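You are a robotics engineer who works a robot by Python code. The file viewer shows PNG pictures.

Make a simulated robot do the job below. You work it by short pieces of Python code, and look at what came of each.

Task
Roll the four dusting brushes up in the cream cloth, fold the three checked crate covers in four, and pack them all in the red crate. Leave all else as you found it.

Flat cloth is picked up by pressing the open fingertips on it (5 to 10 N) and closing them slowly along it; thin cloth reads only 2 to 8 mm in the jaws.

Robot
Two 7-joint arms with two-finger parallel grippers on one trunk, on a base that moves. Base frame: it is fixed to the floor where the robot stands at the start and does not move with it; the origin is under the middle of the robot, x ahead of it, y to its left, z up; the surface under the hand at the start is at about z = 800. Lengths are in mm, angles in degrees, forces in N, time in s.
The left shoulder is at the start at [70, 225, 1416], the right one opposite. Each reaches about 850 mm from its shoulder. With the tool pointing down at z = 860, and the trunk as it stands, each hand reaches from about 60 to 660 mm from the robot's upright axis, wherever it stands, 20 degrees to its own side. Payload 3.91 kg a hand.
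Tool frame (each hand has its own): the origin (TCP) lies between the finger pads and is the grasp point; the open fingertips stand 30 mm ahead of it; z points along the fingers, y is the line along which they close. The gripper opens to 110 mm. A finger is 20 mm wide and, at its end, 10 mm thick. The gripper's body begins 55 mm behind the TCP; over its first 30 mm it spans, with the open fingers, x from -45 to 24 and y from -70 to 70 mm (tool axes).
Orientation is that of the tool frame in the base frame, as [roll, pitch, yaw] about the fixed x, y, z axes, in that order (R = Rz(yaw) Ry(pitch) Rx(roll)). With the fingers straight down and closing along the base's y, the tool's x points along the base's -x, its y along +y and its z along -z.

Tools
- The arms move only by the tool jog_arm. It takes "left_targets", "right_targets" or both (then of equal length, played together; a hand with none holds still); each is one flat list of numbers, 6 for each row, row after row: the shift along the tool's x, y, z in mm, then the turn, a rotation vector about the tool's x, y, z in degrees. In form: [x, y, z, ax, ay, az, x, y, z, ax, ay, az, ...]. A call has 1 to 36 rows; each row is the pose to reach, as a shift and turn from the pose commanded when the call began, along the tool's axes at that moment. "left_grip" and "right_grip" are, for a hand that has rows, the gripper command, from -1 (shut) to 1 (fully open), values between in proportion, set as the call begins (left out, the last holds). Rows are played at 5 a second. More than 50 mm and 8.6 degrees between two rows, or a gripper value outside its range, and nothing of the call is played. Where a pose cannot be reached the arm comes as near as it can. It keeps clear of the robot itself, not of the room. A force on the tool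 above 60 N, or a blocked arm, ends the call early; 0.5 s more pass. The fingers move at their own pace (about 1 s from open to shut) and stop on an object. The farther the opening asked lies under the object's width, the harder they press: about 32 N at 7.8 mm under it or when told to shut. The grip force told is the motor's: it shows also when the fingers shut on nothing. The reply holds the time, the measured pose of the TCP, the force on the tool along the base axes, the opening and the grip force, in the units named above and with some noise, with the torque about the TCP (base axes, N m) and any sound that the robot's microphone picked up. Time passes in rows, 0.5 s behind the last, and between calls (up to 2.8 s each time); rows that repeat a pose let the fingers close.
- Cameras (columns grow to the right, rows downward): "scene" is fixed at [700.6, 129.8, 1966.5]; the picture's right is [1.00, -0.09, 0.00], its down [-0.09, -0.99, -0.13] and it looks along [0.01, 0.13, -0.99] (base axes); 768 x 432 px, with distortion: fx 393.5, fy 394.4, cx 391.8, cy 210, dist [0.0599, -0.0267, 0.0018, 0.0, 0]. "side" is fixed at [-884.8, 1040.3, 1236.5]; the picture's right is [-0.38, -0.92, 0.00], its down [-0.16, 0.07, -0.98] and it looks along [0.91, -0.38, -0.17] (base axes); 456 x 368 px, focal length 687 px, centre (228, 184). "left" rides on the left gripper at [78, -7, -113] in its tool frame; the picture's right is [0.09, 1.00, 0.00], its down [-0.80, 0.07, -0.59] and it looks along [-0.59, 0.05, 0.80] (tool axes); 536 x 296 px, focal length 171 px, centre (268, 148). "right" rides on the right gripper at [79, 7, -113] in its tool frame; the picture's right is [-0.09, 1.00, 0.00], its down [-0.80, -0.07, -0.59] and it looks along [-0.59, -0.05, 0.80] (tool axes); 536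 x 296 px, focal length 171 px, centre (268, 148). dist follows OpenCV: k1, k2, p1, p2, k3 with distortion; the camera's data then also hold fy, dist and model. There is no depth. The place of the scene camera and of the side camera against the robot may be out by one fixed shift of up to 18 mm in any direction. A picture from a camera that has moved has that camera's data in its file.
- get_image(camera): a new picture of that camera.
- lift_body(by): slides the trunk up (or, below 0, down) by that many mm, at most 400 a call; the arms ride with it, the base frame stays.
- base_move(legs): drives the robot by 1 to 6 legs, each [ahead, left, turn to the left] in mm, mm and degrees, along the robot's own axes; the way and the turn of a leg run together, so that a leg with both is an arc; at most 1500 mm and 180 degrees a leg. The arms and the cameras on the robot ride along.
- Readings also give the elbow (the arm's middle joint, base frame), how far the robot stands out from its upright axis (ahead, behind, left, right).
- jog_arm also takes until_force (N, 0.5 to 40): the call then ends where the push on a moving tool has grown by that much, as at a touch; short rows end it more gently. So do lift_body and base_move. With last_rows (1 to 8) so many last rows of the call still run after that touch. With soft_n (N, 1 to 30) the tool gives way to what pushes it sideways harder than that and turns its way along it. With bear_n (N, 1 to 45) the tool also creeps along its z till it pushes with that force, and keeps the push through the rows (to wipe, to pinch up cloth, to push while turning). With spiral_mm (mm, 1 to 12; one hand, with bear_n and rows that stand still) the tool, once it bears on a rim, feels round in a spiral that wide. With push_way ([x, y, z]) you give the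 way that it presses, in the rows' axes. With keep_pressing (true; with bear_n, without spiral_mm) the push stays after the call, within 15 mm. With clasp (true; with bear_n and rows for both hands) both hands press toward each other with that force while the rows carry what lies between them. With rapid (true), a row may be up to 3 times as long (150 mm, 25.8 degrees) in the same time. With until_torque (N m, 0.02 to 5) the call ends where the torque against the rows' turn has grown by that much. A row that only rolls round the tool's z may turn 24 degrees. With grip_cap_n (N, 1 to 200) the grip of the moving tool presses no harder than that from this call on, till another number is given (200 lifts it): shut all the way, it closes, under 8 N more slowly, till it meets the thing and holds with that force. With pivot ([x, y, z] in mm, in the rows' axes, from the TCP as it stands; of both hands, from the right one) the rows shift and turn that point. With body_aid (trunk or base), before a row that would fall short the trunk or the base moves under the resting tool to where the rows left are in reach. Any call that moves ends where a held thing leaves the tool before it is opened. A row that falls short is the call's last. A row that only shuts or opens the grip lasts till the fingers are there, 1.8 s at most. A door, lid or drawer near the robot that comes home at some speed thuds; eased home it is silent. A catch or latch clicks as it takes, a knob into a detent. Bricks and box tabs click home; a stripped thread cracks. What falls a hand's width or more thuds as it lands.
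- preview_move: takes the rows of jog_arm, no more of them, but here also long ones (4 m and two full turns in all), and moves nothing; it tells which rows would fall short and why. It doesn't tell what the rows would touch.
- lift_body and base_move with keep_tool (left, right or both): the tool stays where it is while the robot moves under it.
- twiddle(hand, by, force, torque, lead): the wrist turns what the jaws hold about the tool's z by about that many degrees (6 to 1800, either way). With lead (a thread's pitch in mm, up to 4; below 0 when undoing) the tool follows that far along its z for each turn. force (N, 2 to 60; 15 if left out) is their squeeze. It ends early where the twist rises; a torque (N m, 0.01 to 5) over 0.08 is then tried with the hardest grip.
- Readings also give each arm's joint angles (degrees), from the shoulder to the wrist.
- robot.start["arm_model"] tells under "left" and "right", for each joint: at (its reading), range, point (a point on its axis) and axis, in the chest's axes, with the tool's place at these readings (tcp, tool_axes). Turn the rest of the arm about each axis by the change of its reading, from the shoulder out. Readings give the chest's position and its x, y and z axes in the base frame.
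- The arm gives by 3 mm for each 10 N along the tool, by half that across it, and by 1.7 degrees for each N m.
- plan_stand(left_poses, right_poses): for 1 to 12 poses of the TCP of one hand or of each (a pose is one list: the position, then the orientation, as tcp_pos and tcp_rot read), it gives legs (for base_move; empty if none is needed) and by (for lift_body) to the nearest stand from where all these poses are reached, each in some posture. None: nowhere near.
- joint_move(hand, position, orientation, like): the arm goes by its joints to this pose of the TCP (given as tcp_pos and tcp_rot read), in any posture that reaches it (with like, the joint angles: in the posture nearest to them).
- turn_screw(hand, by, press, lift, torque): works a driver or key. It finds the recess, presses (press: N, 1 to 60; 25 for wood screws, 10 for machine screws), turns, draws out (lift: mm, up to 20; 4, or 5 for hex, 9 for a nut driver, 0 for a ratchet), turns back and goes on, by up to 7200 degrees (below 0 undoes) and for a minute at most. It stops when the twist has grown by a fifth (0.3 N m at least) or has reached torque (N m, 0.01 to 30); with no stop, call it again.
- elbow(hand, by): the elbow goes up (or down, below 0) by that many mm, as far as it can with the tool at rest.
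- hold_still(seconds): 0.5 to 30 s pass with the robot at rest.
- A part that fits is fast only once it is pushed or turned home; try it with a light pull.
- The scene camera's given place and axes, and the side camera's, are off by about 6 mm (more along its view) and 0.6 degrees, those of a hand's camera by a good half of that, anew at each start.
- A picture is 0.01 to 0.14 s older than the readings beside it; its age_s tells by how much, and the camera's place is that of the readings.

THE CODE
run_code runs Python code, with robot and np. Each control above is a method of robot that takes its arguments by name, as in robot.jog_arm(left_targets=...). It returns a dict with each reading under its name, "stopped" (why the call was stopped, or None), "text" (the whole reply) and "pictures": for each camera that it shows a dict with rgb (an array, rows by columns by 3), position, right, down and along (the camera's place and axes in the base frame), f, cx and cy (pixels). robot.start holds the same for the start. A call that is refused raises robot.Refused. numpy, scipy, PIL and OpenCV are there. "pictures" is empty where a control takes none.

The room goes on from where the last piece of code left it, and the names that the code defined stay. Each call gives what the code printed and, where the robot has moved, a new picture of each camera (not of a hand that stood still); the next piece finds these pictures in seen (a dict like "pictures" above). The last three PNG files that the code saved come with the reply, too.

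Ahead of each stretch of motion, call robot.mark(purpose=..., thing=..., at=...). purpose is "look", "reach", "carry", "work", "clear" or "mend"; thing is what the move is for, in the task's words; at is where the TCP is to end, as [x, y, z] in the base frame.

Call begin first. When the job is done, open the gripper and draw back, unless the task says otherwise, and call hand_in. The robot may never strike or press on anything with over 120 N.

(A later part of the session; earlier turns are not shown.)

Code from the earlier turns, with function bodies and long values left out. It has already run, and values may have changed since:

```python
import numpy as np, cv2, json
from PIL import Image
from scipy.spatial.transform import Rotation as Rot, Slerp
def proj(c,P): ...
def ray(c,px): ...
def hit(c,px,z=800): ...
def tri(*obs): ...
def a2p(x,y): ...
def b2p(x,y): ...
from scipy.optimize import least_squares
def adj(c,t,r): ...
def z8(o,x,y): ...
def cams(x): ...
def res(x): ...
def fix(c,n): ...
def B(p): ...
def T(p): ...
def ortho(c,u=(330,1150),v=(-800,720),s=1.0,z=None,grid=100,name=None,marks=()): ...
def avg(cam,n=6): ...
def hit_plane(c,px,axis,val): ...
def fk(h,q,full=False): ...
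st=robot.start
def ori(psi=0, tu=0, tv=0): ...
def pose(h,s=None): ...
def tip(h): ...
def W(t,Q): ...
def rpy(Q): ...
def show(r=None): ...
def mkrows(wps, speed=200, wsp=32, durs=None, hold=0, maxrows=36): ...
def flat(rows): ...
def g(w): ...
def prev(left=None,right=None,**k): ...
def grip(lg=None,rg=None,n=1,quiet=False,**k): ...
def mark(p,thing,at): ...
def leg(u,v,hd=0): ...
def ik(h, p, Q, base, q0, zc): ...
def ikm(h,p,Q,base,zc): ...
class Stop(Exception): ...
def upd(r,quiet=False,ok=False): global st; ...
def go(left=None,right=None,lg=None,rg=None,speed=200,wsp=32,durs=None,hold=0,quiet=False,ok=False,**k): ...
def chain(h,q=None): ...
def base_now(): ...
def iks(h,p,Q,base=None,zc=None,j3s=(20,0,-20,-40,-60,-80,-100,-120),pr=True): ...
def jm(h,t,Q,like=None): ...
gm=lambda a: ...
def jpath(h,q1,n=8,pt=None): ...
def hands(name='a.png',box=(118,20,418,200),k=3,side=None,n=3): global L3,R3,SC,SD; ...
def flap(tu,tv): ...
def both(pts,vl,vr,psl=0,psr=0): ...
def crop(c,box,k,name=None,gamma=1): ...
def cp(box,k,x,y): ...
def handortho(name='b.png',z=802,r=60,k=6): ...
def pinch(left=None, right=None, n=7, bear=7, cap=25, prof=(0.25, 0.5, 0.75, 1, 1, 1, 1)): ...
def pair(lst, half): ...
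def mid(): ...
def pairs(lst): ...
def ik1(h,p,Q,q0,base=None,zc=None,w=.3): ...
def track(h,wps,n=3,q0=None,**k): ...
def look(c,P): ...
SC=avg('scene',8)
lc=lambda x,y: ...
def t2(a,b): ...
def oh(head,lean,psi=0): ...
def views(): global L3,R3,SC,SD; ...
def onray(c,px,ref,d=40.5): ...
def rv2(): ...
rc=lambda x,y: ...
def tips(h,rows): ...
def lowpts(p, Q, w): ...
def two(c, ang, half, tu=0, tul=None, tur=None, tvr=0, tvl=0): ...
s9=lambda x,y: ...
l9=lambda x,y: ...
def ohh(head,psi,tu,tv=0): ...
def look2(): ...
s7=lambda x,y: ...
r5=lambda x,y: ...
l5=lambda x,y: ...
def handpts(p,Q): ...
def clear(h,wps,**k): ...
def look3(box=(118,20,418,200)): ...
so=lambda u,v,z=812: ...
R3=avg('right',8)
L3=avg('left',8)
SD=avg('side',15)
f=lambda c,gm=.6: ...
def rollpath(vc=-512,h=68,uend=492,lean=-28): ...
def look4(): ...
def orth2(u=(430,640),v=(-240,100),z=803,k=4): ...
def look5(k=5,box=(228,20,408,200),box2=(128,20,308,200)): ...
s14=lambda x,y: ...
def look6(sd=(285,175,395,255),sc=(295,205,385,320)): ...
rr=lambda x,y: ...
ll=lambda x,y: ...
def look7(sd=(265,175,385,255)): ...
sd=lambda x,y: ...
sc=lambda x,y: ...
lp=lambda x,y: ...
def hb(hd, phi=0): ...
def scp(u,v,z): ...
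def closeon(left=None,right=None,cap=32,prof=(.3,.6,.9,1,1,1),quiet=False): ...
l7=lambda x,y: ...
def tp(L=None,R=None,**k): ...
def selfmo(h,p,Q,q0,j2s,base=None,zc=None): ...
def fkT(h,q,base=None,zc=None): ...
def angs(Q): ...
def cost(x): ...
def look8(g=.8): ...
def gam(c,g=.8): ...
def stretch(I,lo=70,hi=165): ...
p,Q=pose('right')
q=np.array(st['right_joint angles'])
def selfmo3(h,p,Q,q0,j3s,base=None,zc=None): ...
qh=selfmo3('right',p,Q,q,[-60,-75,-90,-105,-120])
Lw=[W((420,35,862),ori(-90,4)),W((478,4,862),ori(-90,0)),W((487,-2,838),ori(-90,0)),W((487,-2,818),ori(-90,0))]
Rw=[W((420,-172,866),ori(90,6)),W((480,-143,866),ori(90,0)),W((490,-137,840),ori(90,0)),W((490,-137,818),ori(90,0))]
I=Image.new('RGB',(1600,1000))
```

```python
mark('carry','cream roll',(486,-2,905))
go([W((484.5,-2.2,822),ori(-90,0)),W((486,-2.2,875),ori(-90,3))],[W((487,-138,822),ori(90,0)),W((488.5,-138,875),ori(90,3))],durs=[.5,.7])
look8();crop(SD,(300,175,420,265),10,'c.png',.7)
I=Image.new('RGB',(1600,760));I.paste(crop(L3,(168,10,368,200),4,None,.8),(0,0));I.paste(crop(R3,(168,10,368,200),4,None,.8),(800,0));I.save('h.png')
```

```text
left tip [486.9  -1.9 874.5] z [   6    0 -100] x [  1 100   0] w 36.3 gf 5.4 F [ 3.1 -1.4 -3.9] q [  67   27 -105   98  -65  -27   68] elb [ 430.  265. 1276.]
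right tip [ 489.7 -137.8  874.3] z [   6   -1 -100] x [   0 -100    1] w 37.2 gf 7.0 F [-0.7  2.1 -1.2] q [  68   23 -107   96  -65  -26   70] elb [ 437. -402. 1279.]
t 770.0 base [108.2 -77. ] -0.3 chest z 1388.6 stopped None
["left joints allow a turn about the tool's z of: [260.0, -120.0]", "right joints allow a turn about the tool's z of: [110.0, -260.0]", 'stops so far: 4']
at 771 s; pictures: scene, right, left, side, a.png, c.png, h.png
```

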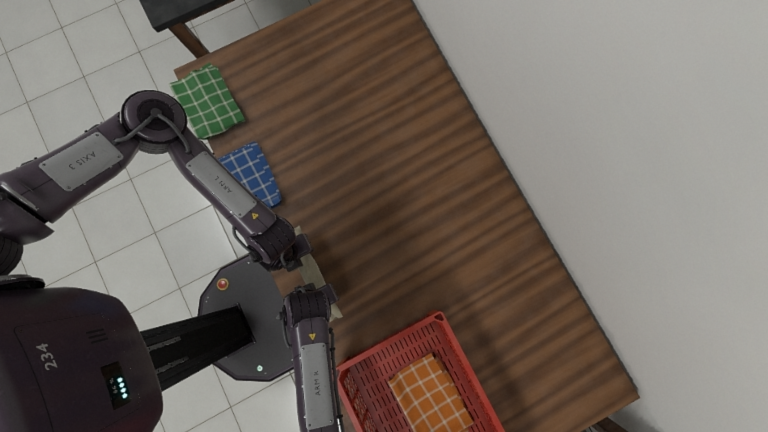

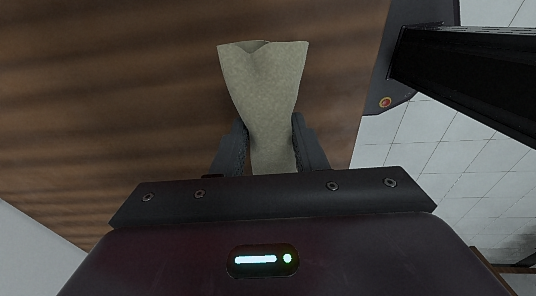

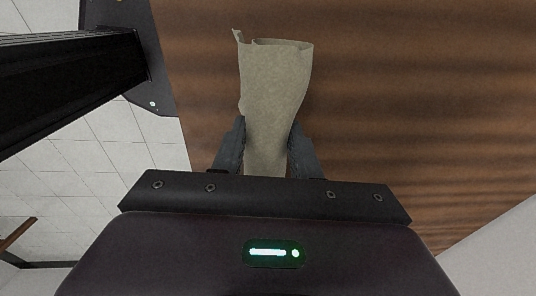

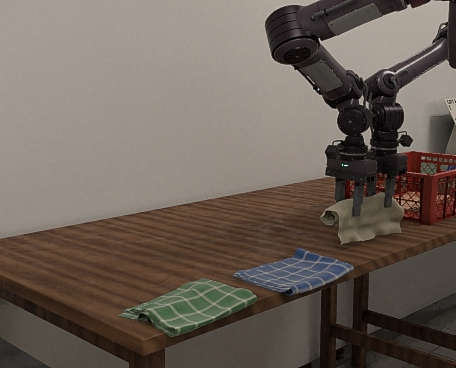

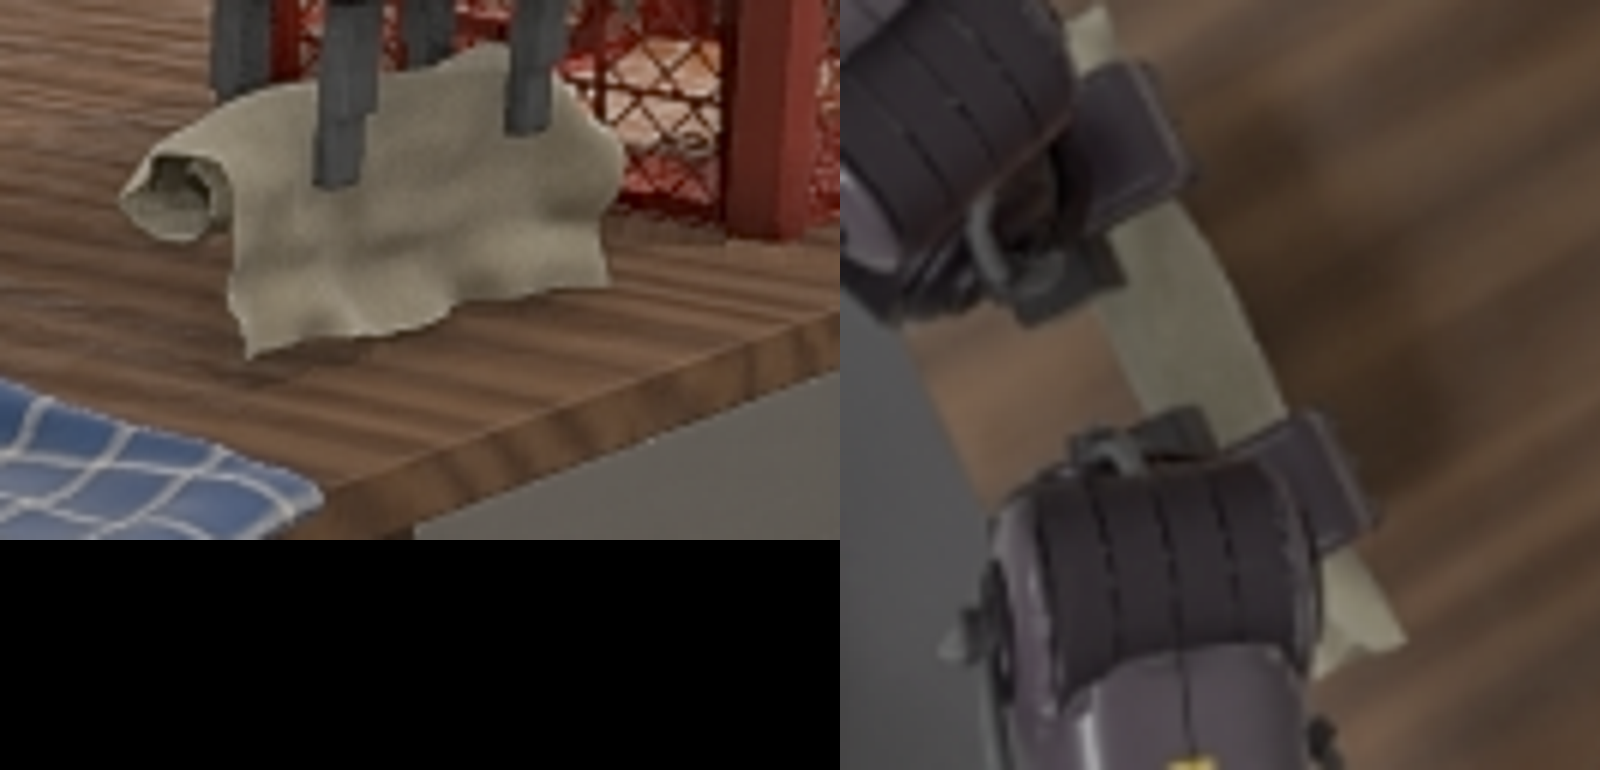

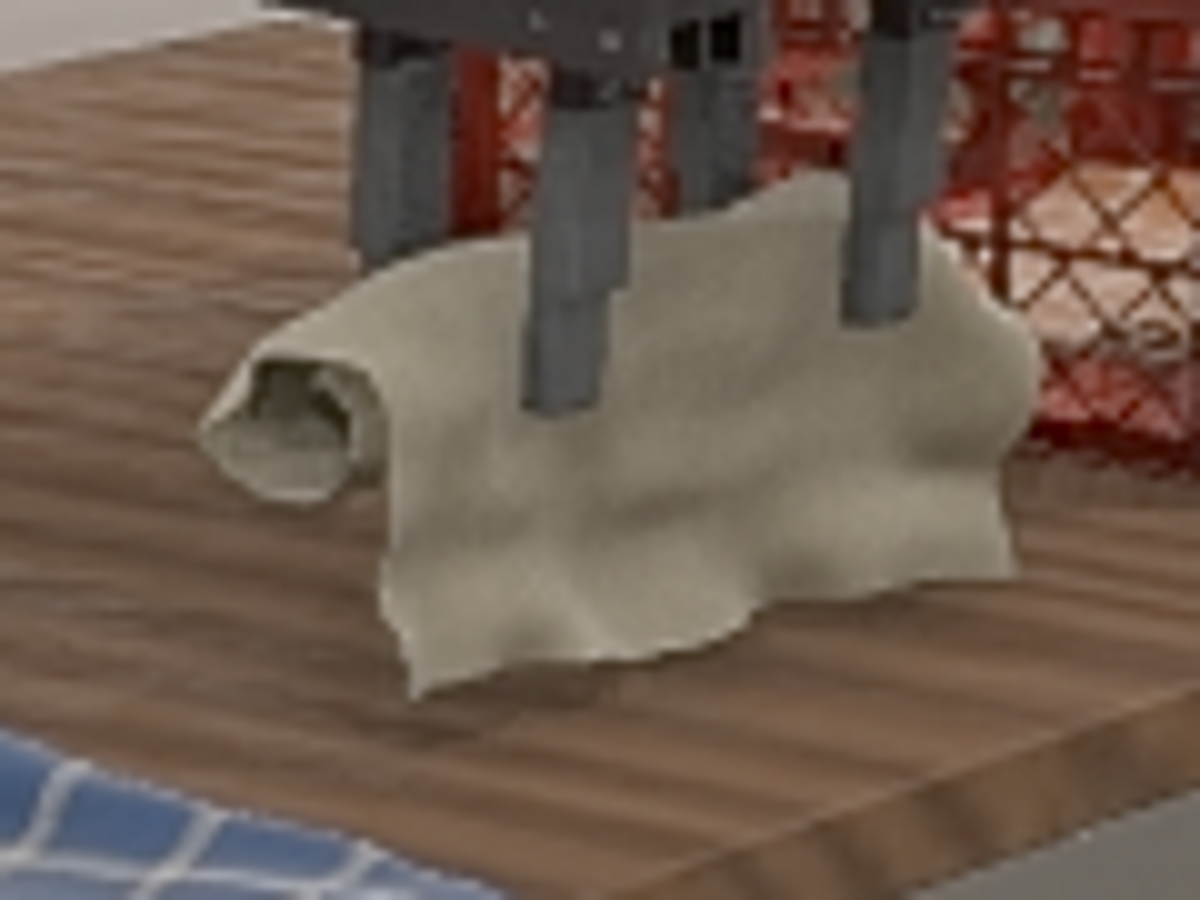

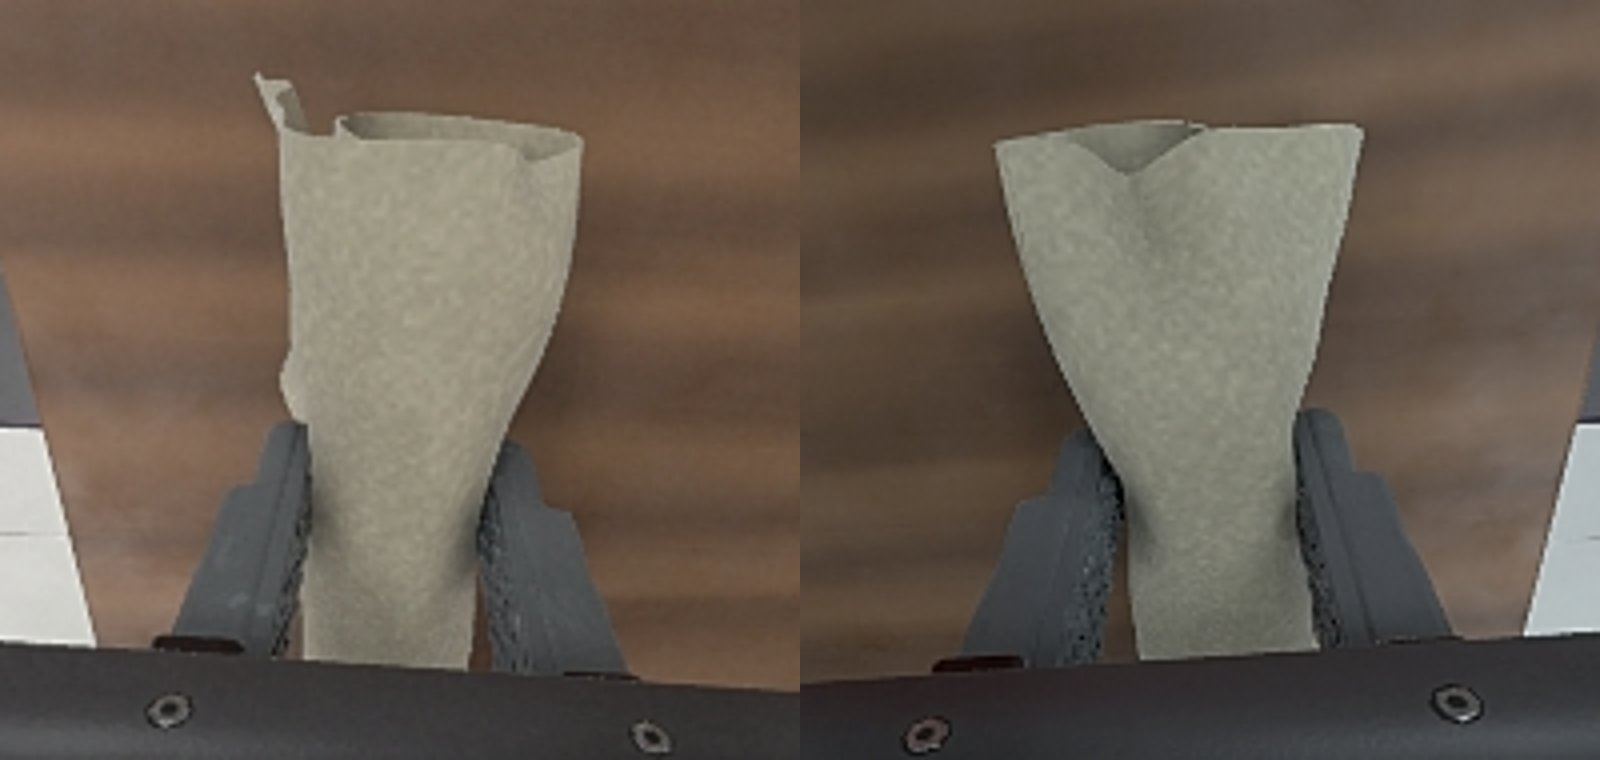

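```python
mark('carry','cream roll',(590,-444,1045))
go([W((515,-5,960),ori(-90,7)),W((555,-8,1015),ori(-90,12))],[W((517.5,-141,960),ori(90,7)),W((557.5,-144,1015),ori(90,12))],durs=[.7,.7])
assert min(st['left_grasp_force'],st['right_grasp_force'])>3.5
upd(robot.base_move(legs=[leg(145,-510,0)]))
look3()
```

```text
left tip [ 554.6   -7.8 1015.2] z [ 20   0 -98] x [  0 100   0] w 36.3 gf 4.0 F [ 2.1 -2.9 -2.6] q [  91   26 -107  108  -72  -16   81] elb [ 454.  264. 1388.]
right tip [ 556.6 -144.  1015.2] z [ 21   0 -98] x [   0 -100    0] w 37.2 gf 6.8 F [ 0.5  1.8 -1.8] q [  91   26 -107  108  -72  -16   80] elb [ 452. -417. 1387.]
t 772.9 base [108.1 -77. ] -0.3 chest z 1388.4 stopped None
["left joints allow a turn about the tool's z of: [270.0, -90.0]", "right joints allow a turn about the tool's z of: [90.0, -270.0]", 'stops so far: 4']
left tip [ 593.7 -438.1 1014.9] z [ 20   1 -98] x [ -2 100   0] w 36.3 gf 3.9 F [ 2.4 -1.3 -1.1] q [  91   26 -107  108  -72  -16   81] elb [ 489. -166. 1388.]
right tip [ 597.9 -574.4 1014.4] z [ 21   1 -98] x [   1 -100    0] w 37.2 gf 7.1 F [ 0.5  2.4 -0.8] q [  91   26 -107  108  -72  -16   80] elb [ 498. -846. 1387.]
t 787.8 base [ 148.6 -509. ] 0.3 chest z 1388.3 stopped None
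['stops so far: 4']
at 788 s; pictures: scene, right, left, side, b.png, o.png
```

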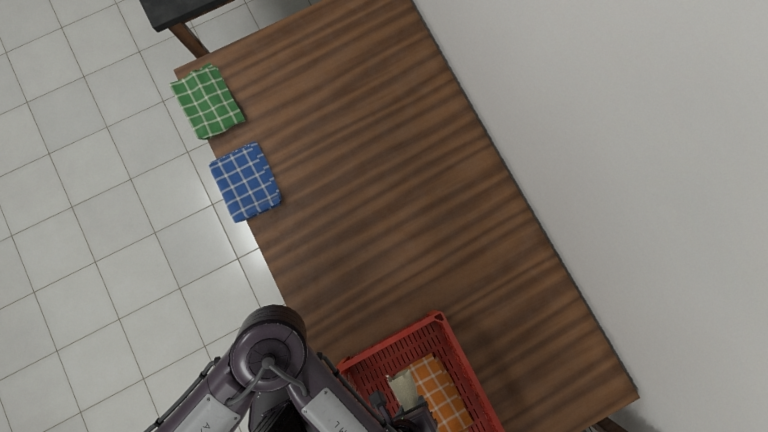

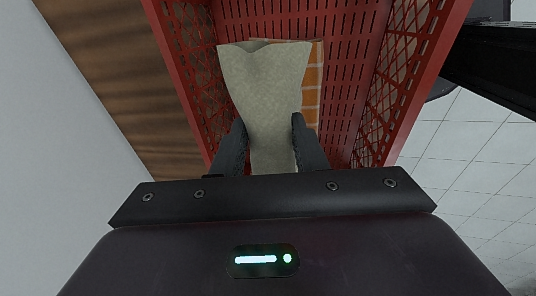

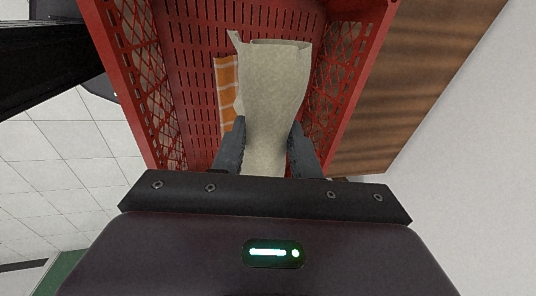

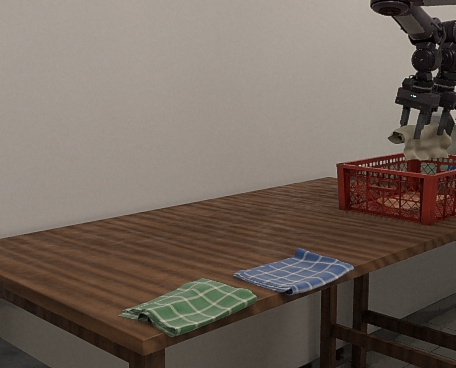

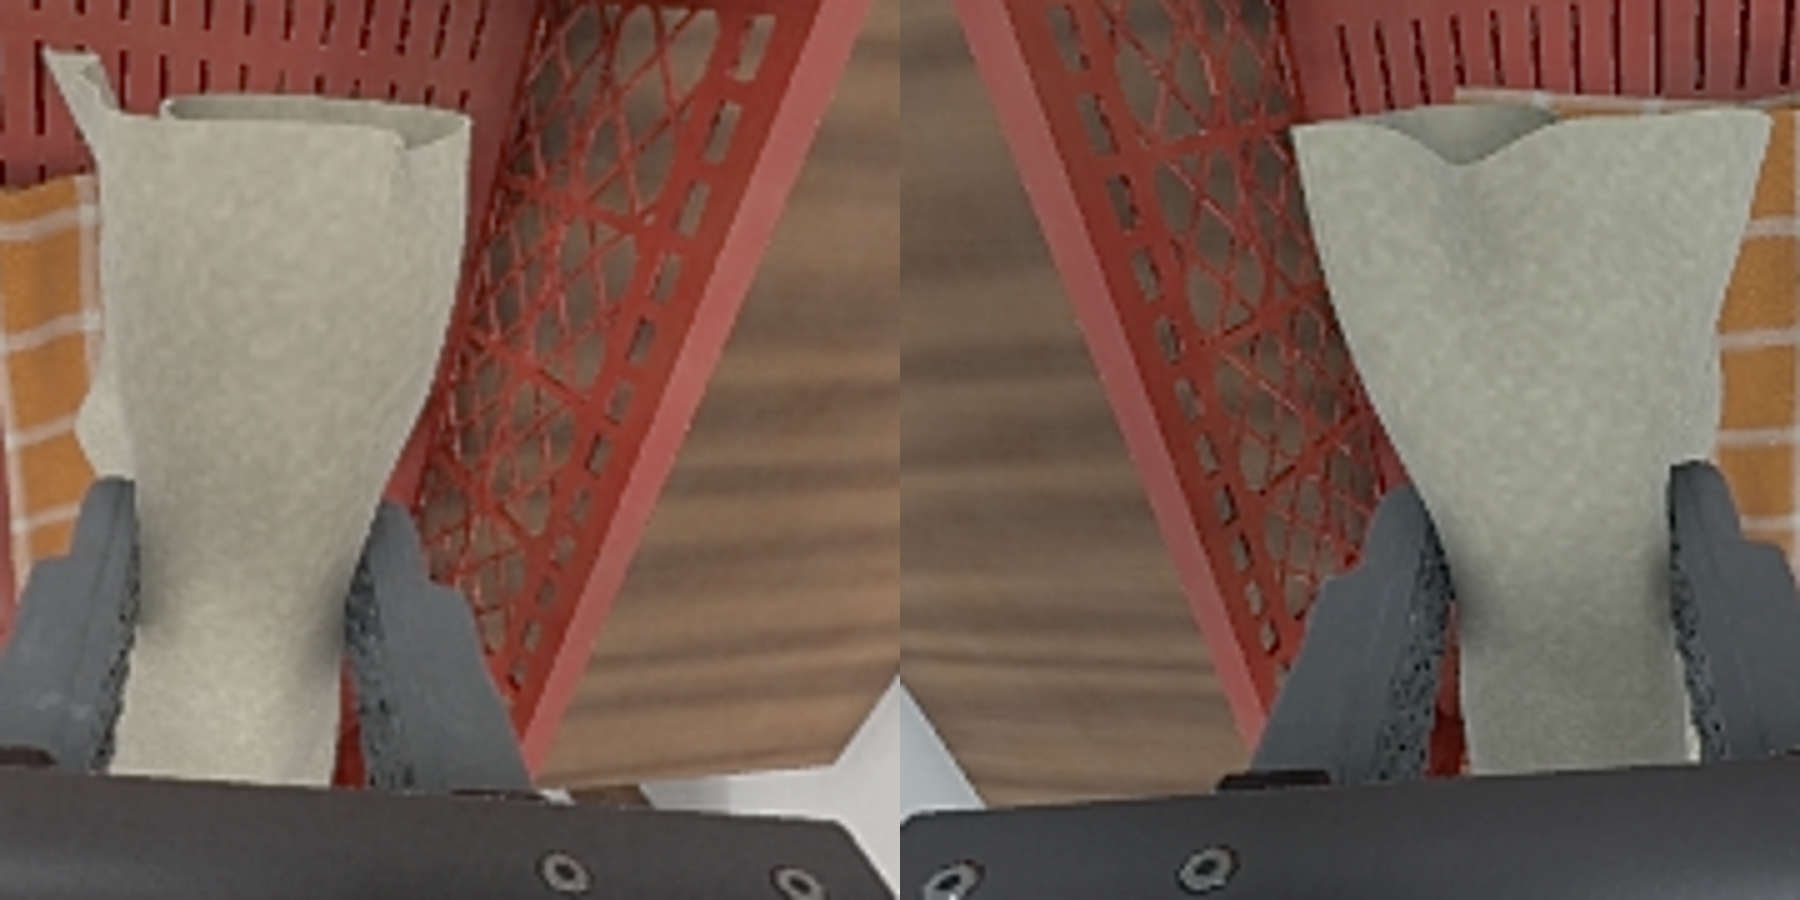

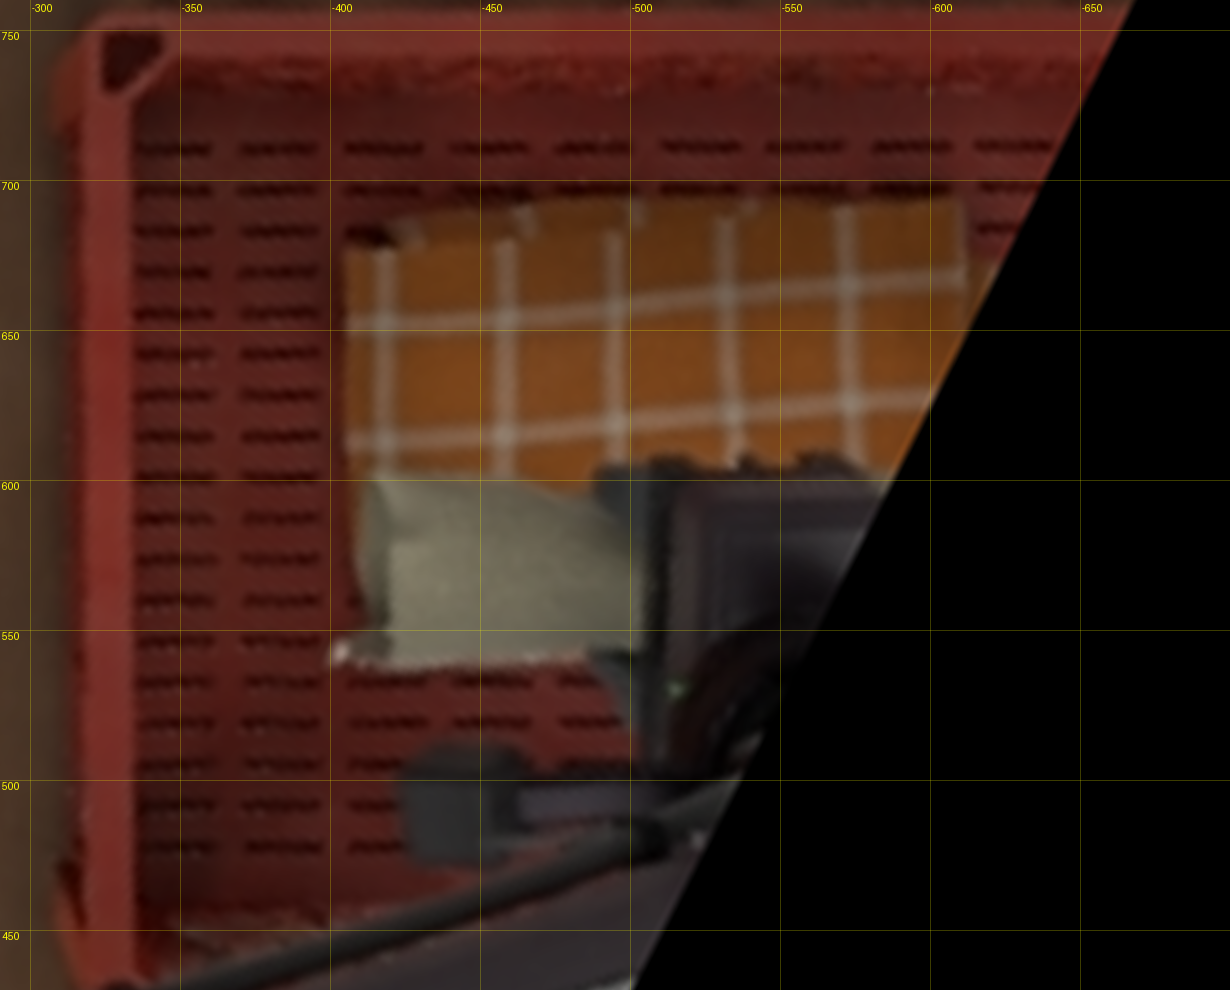

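```python
pts=[(592,945,6),(582,886,0),(552,856,-7),(521,831,-15),(500,817.5,-20)]
Lw=[W((u-2,-443,z),ori(-90,l)) for u,z,l in pts];Rw=[W((u+2,-579.3,z),ori(90,l)) for u,z,l in pts]
du=[.7,.55,.5,.5,.7]
cl=clear('left',Lw,durs=du),clear('right',Rw,durs=du);print(cl)
track('right',Rw,n=1);print(tp(Lw,Rw,durs=du))
assert min(min(cl[0]),min(cl[1]))>=5
mark('carry','cream roll',Lw[-1][0])
go(Lw,Rw,durs=du)
look3()
```

```text
([149, 133, 116, 100, 85, 72, 62, 51, 40, 30, 22, 17, 13, 10, 8], [150, 134, 118, 103, 88, 75, 66, 55, 44, 34, 26, 21, 17, 14, 12])
r [  84   23 -111   97  -65  -14   73] 0.0 [ 501. -835. 1350.]
r [  77   19 -114   86  -62  -10   67] 0.0 [ 500. -816. 1317.]
r [  73   17 -115   81  -62   -5   65] 0.0 [ 498. -805. 1297.]
r [  69   14 -115   74  -63    2   62] 0.0 [ 494. -790. 1277.]
r [  67   12 -116   70  -64    6   60] 0.0 [ 490. -780. 1265.]
(15, 'every row is in reach')
left tip [ 498.1 -441.5  817.6] z [-34   0 -94] x [  0 100   0] w 36.5 gf 5.1 F [ 3.8 -0.8  1.8] q [  67   12 -115   70  -65    5   60] elb [ 481. -237. 1264.]
right tip [ 502.6 -577.4  819. ] z [-34   0 -94] x [   0 -100    0] w 37.4 gf 7.4 F [ 1.2 -0.8  4.3] q [  67   13 -115   71  -65    5   60] elb [ 488. -781. 1265.]
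t 791.5 base [ 148.6 -509. ] 0.3 chest z 1389.0 stopped None
["left joints allow a turn about the tool's z of: [250.0, -120.0]", "right joints allow a turn about the tool's z of: [120.0, -250.0]", 'stops so far: 4']
at 792 s; pictures: scene, right, left, side, b.png, o.png
```

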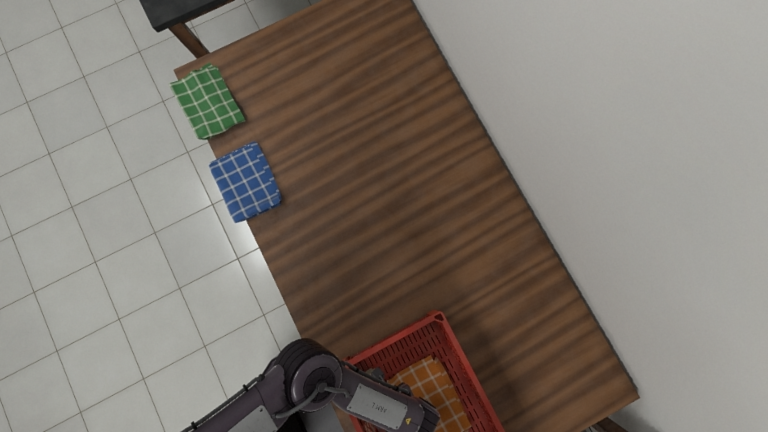

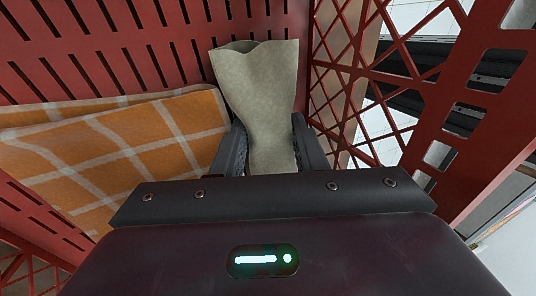

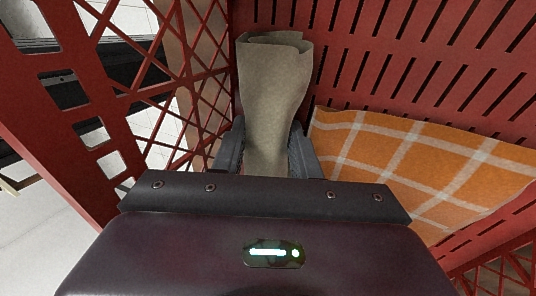

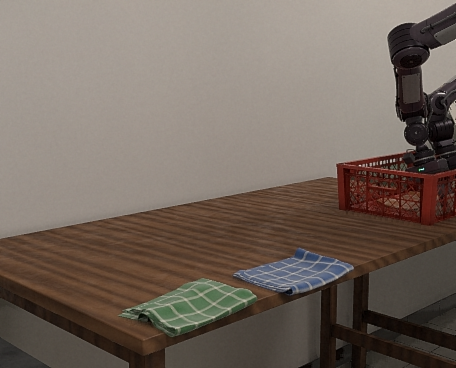

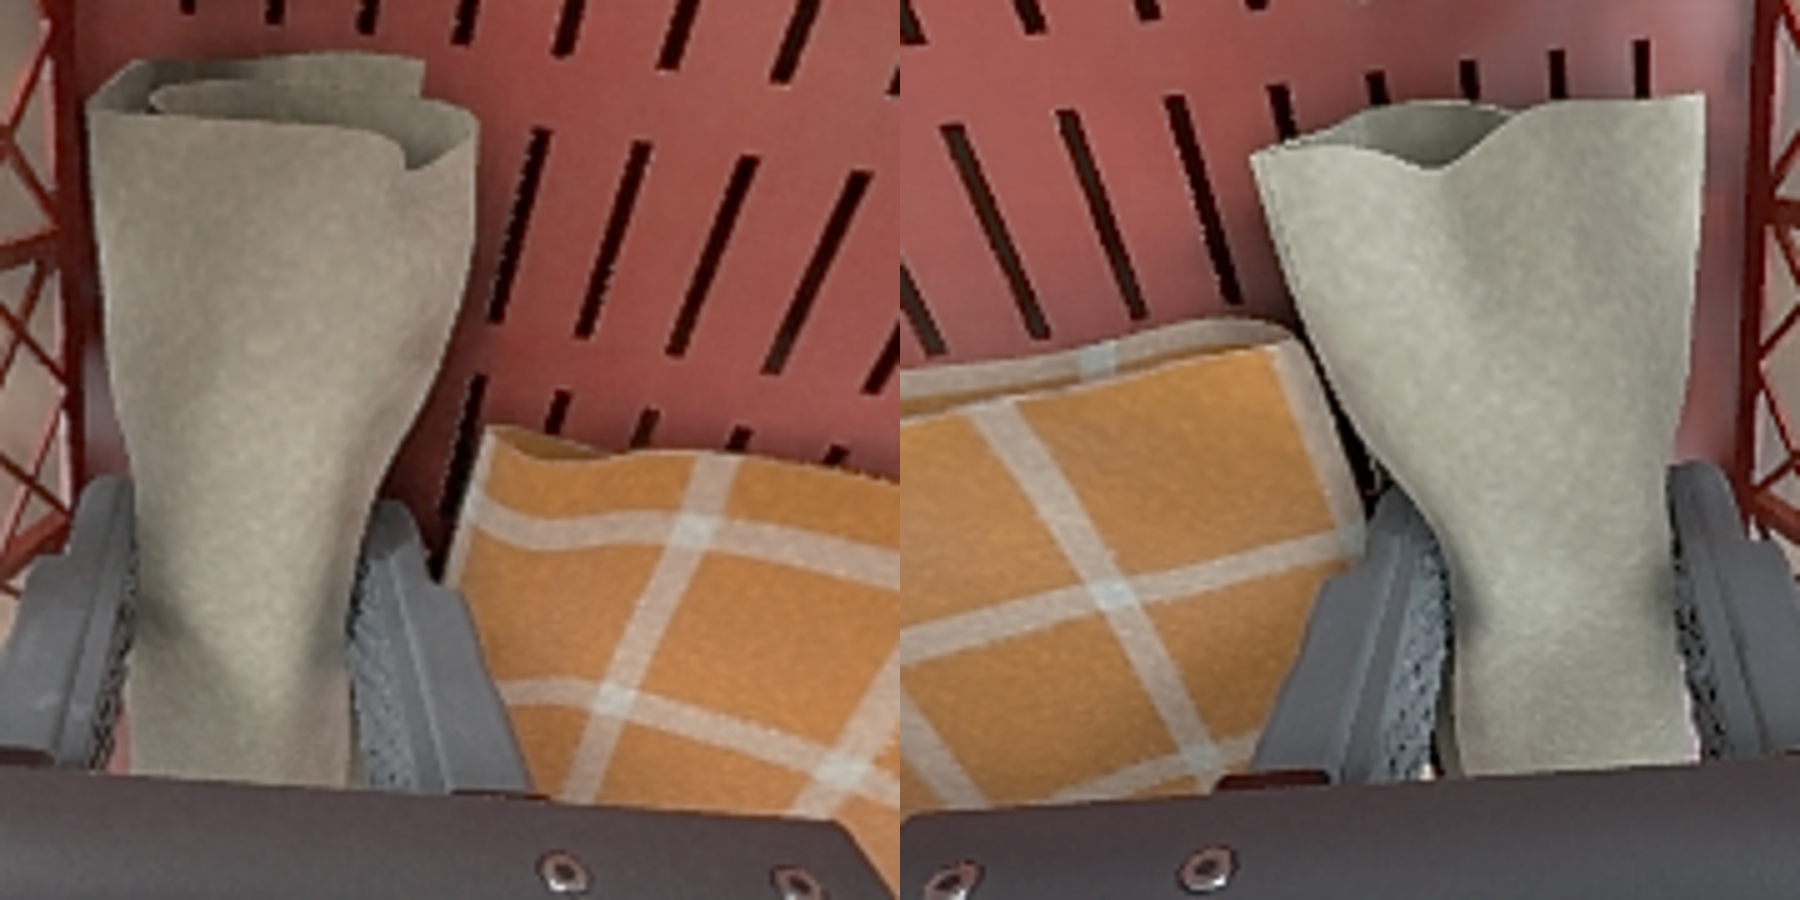

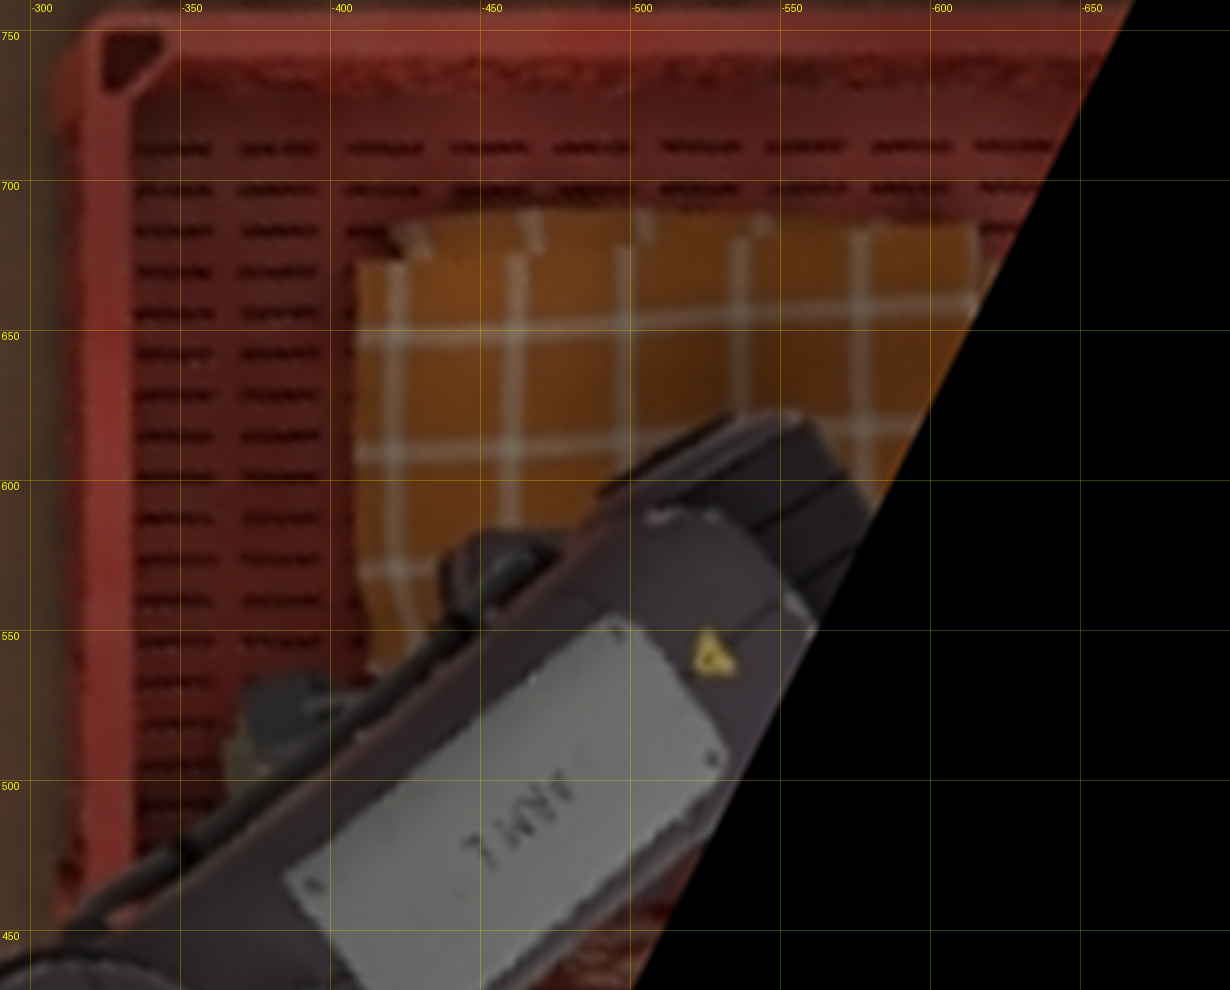

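```python
pts=[(500,820,-20),(502,825,-20),(520,875,-16),(545,960,-2),(540,1000,10)]
Lw=[W((u-2,-441.5,z),ori(-90,l)) for u,z,l in pts];Rw=[W((u+2,-577.4,z+1),ori(90,l)) for u,z,l in pts]
du=[.5,.3,.45,.5,.5]
cl=clear('left',Lw,durs=du),clear('right',Rw,durs=du);print(cl)
mark('clear','cream roll',Lw[-1][0])
go(Lw,Rw,lg=52,rg=52,durs=du,grip_cap_n=200)
look3()
```

```text
([8, 8, 8, 9, 14, 33, 57, 86, 112, 125, 134, 139], [12, 12, 12, 13, 18, 36, 59, 88, 114, 127, 135, 140])
left tip [ 536.5 -441.8 1000.3] z [ 17   0 -99] x [  0 100   0] w 52.4 gf 0.0 F [ 1.7 -1.7 -2.3] q [  90   25 -110  116  -72  -18   88] elb [ 491. -172. 1384.]
right tip [ 540.5 -578.   999.3] z [ 17   1 -99] x [  -1 -100   -1] w 52.4 gf 0.0 F [2.  1.5 0. ] q [  90   27 -110  116  -71  -18   88] elb [ 495. -851. 1383.]
t 795.5 base [ 148.5 -508.9] 0.3 chest z 1390.1 stopped None
["left joints allow a turn about the tool's z of: [280.0, -80.0]", "right joints allow a turn about the tool's z of: [80.0, -280.0]", 'stops so far: 4']
at 796 s; pictures: scene, right, left, side, b.png, o.png
```

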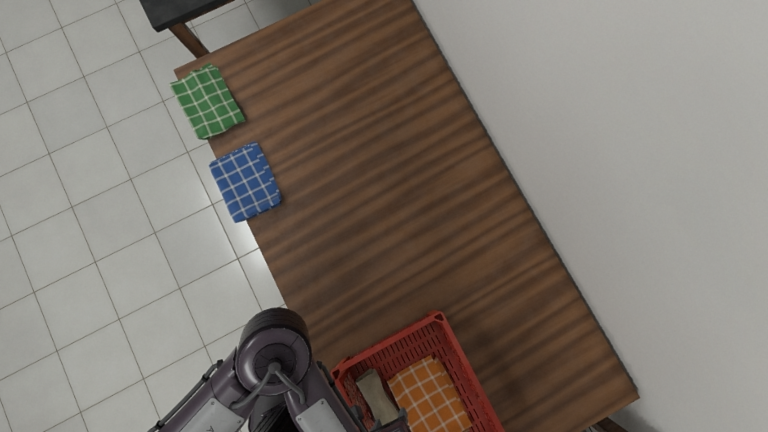

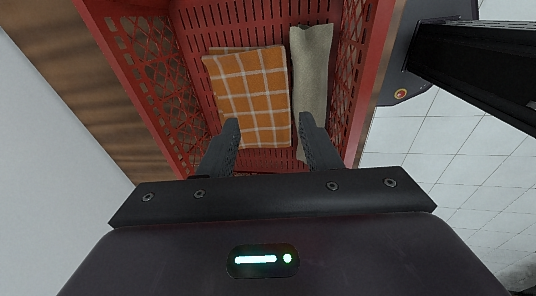

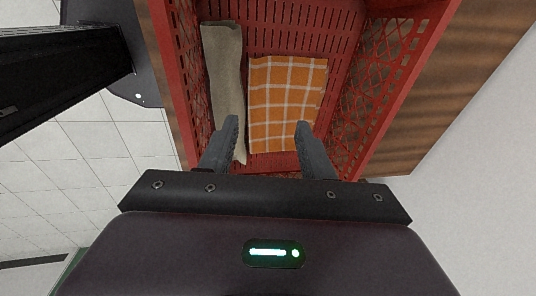

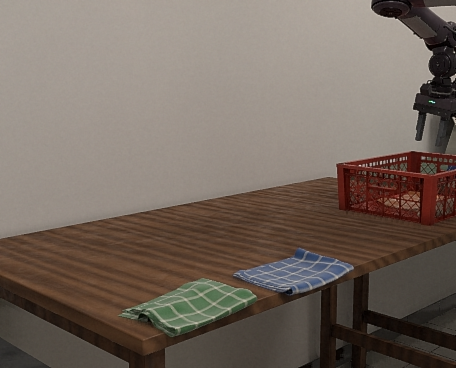

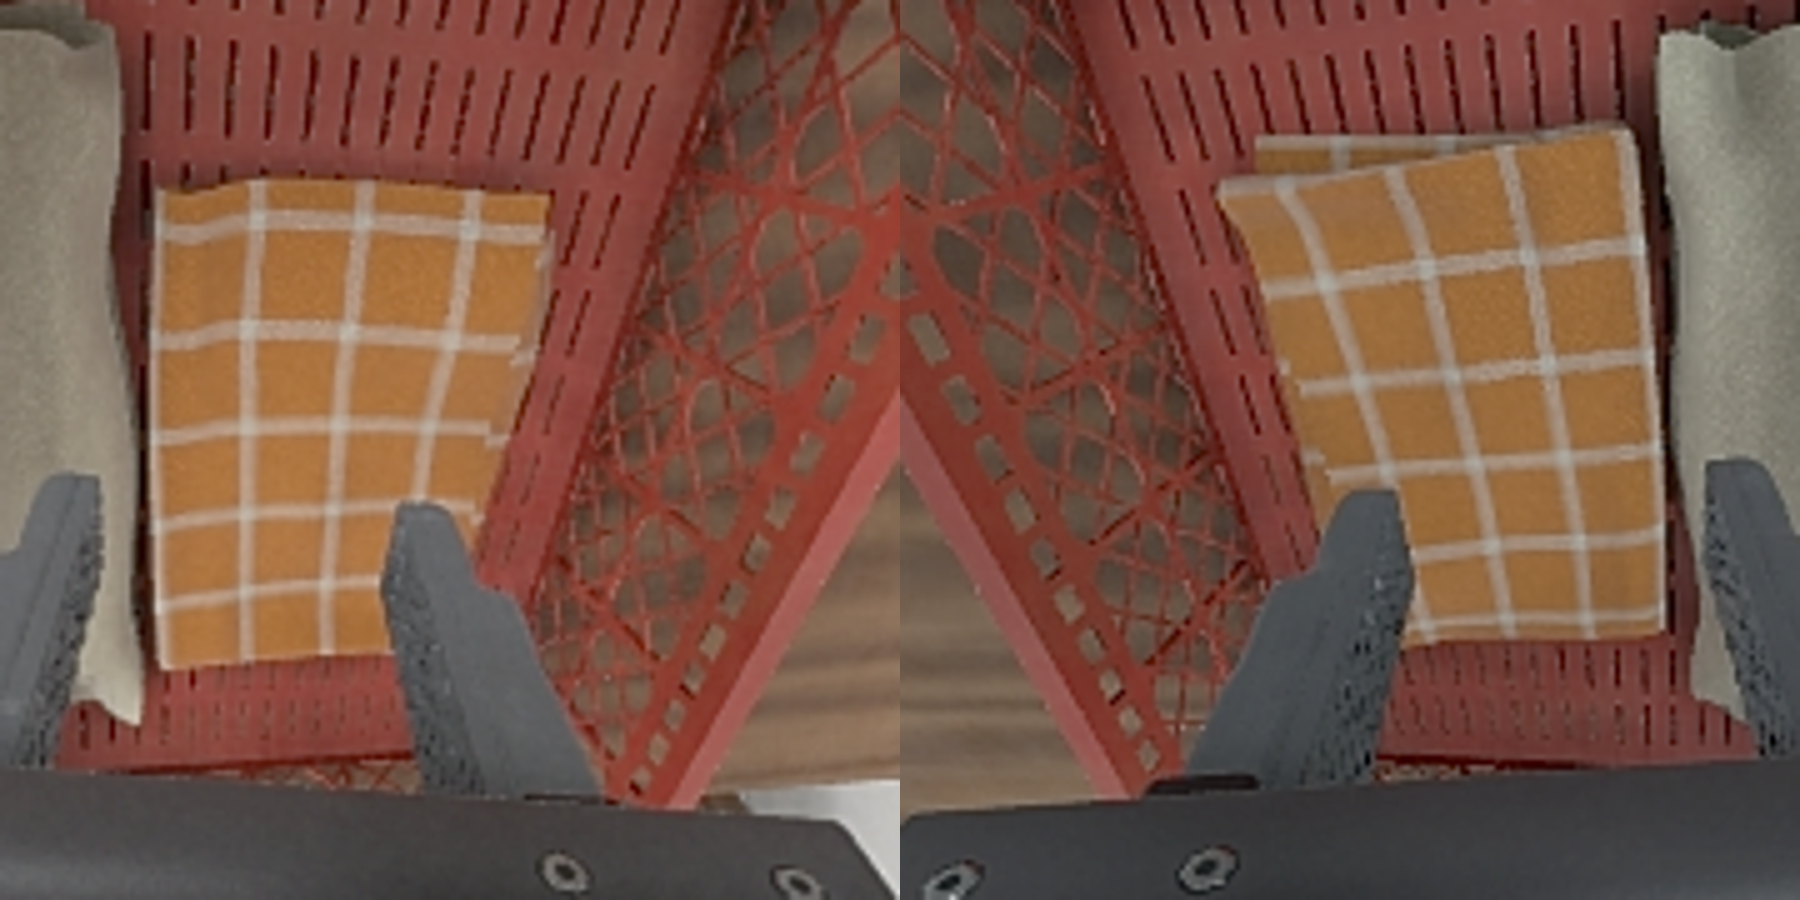

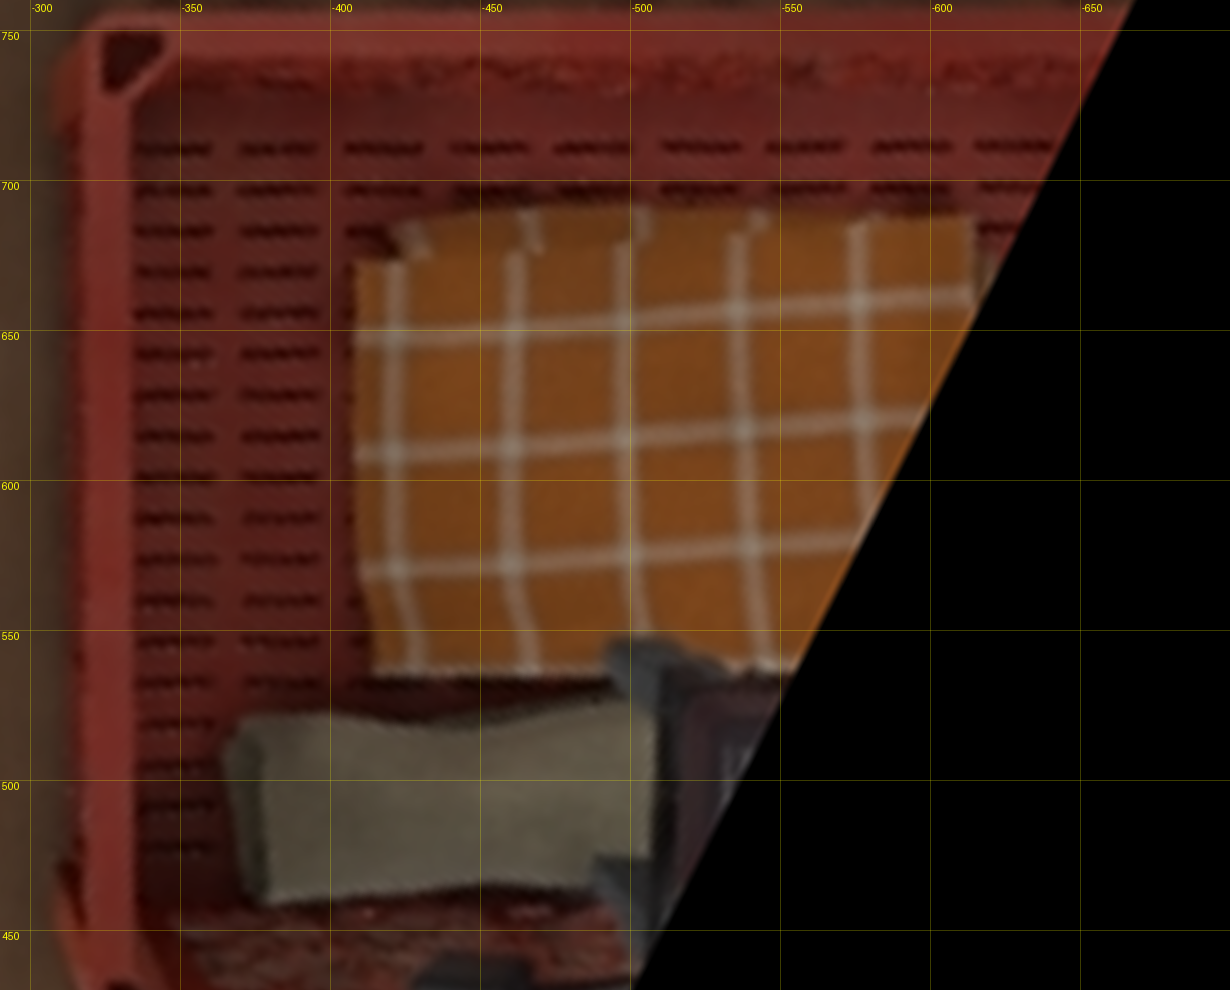

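```python
I=Image.new('RGB',(1500,1120));I.paste(crop(L3,(180,10,280,170),7,None,.7),(0,0));I.paste(crop(R3,(260,10,360,170),7,None,.7),(750,0));I.save('a.png')
ortho(gam(SC),(320,540),(130,680),2.8,z=808,grid=20,name='b.png')
crop(SD,(110,235,370,345),6,'c.png',.7)
```

```text
at 796 s; pictures: a.png, b.png, c.png
```

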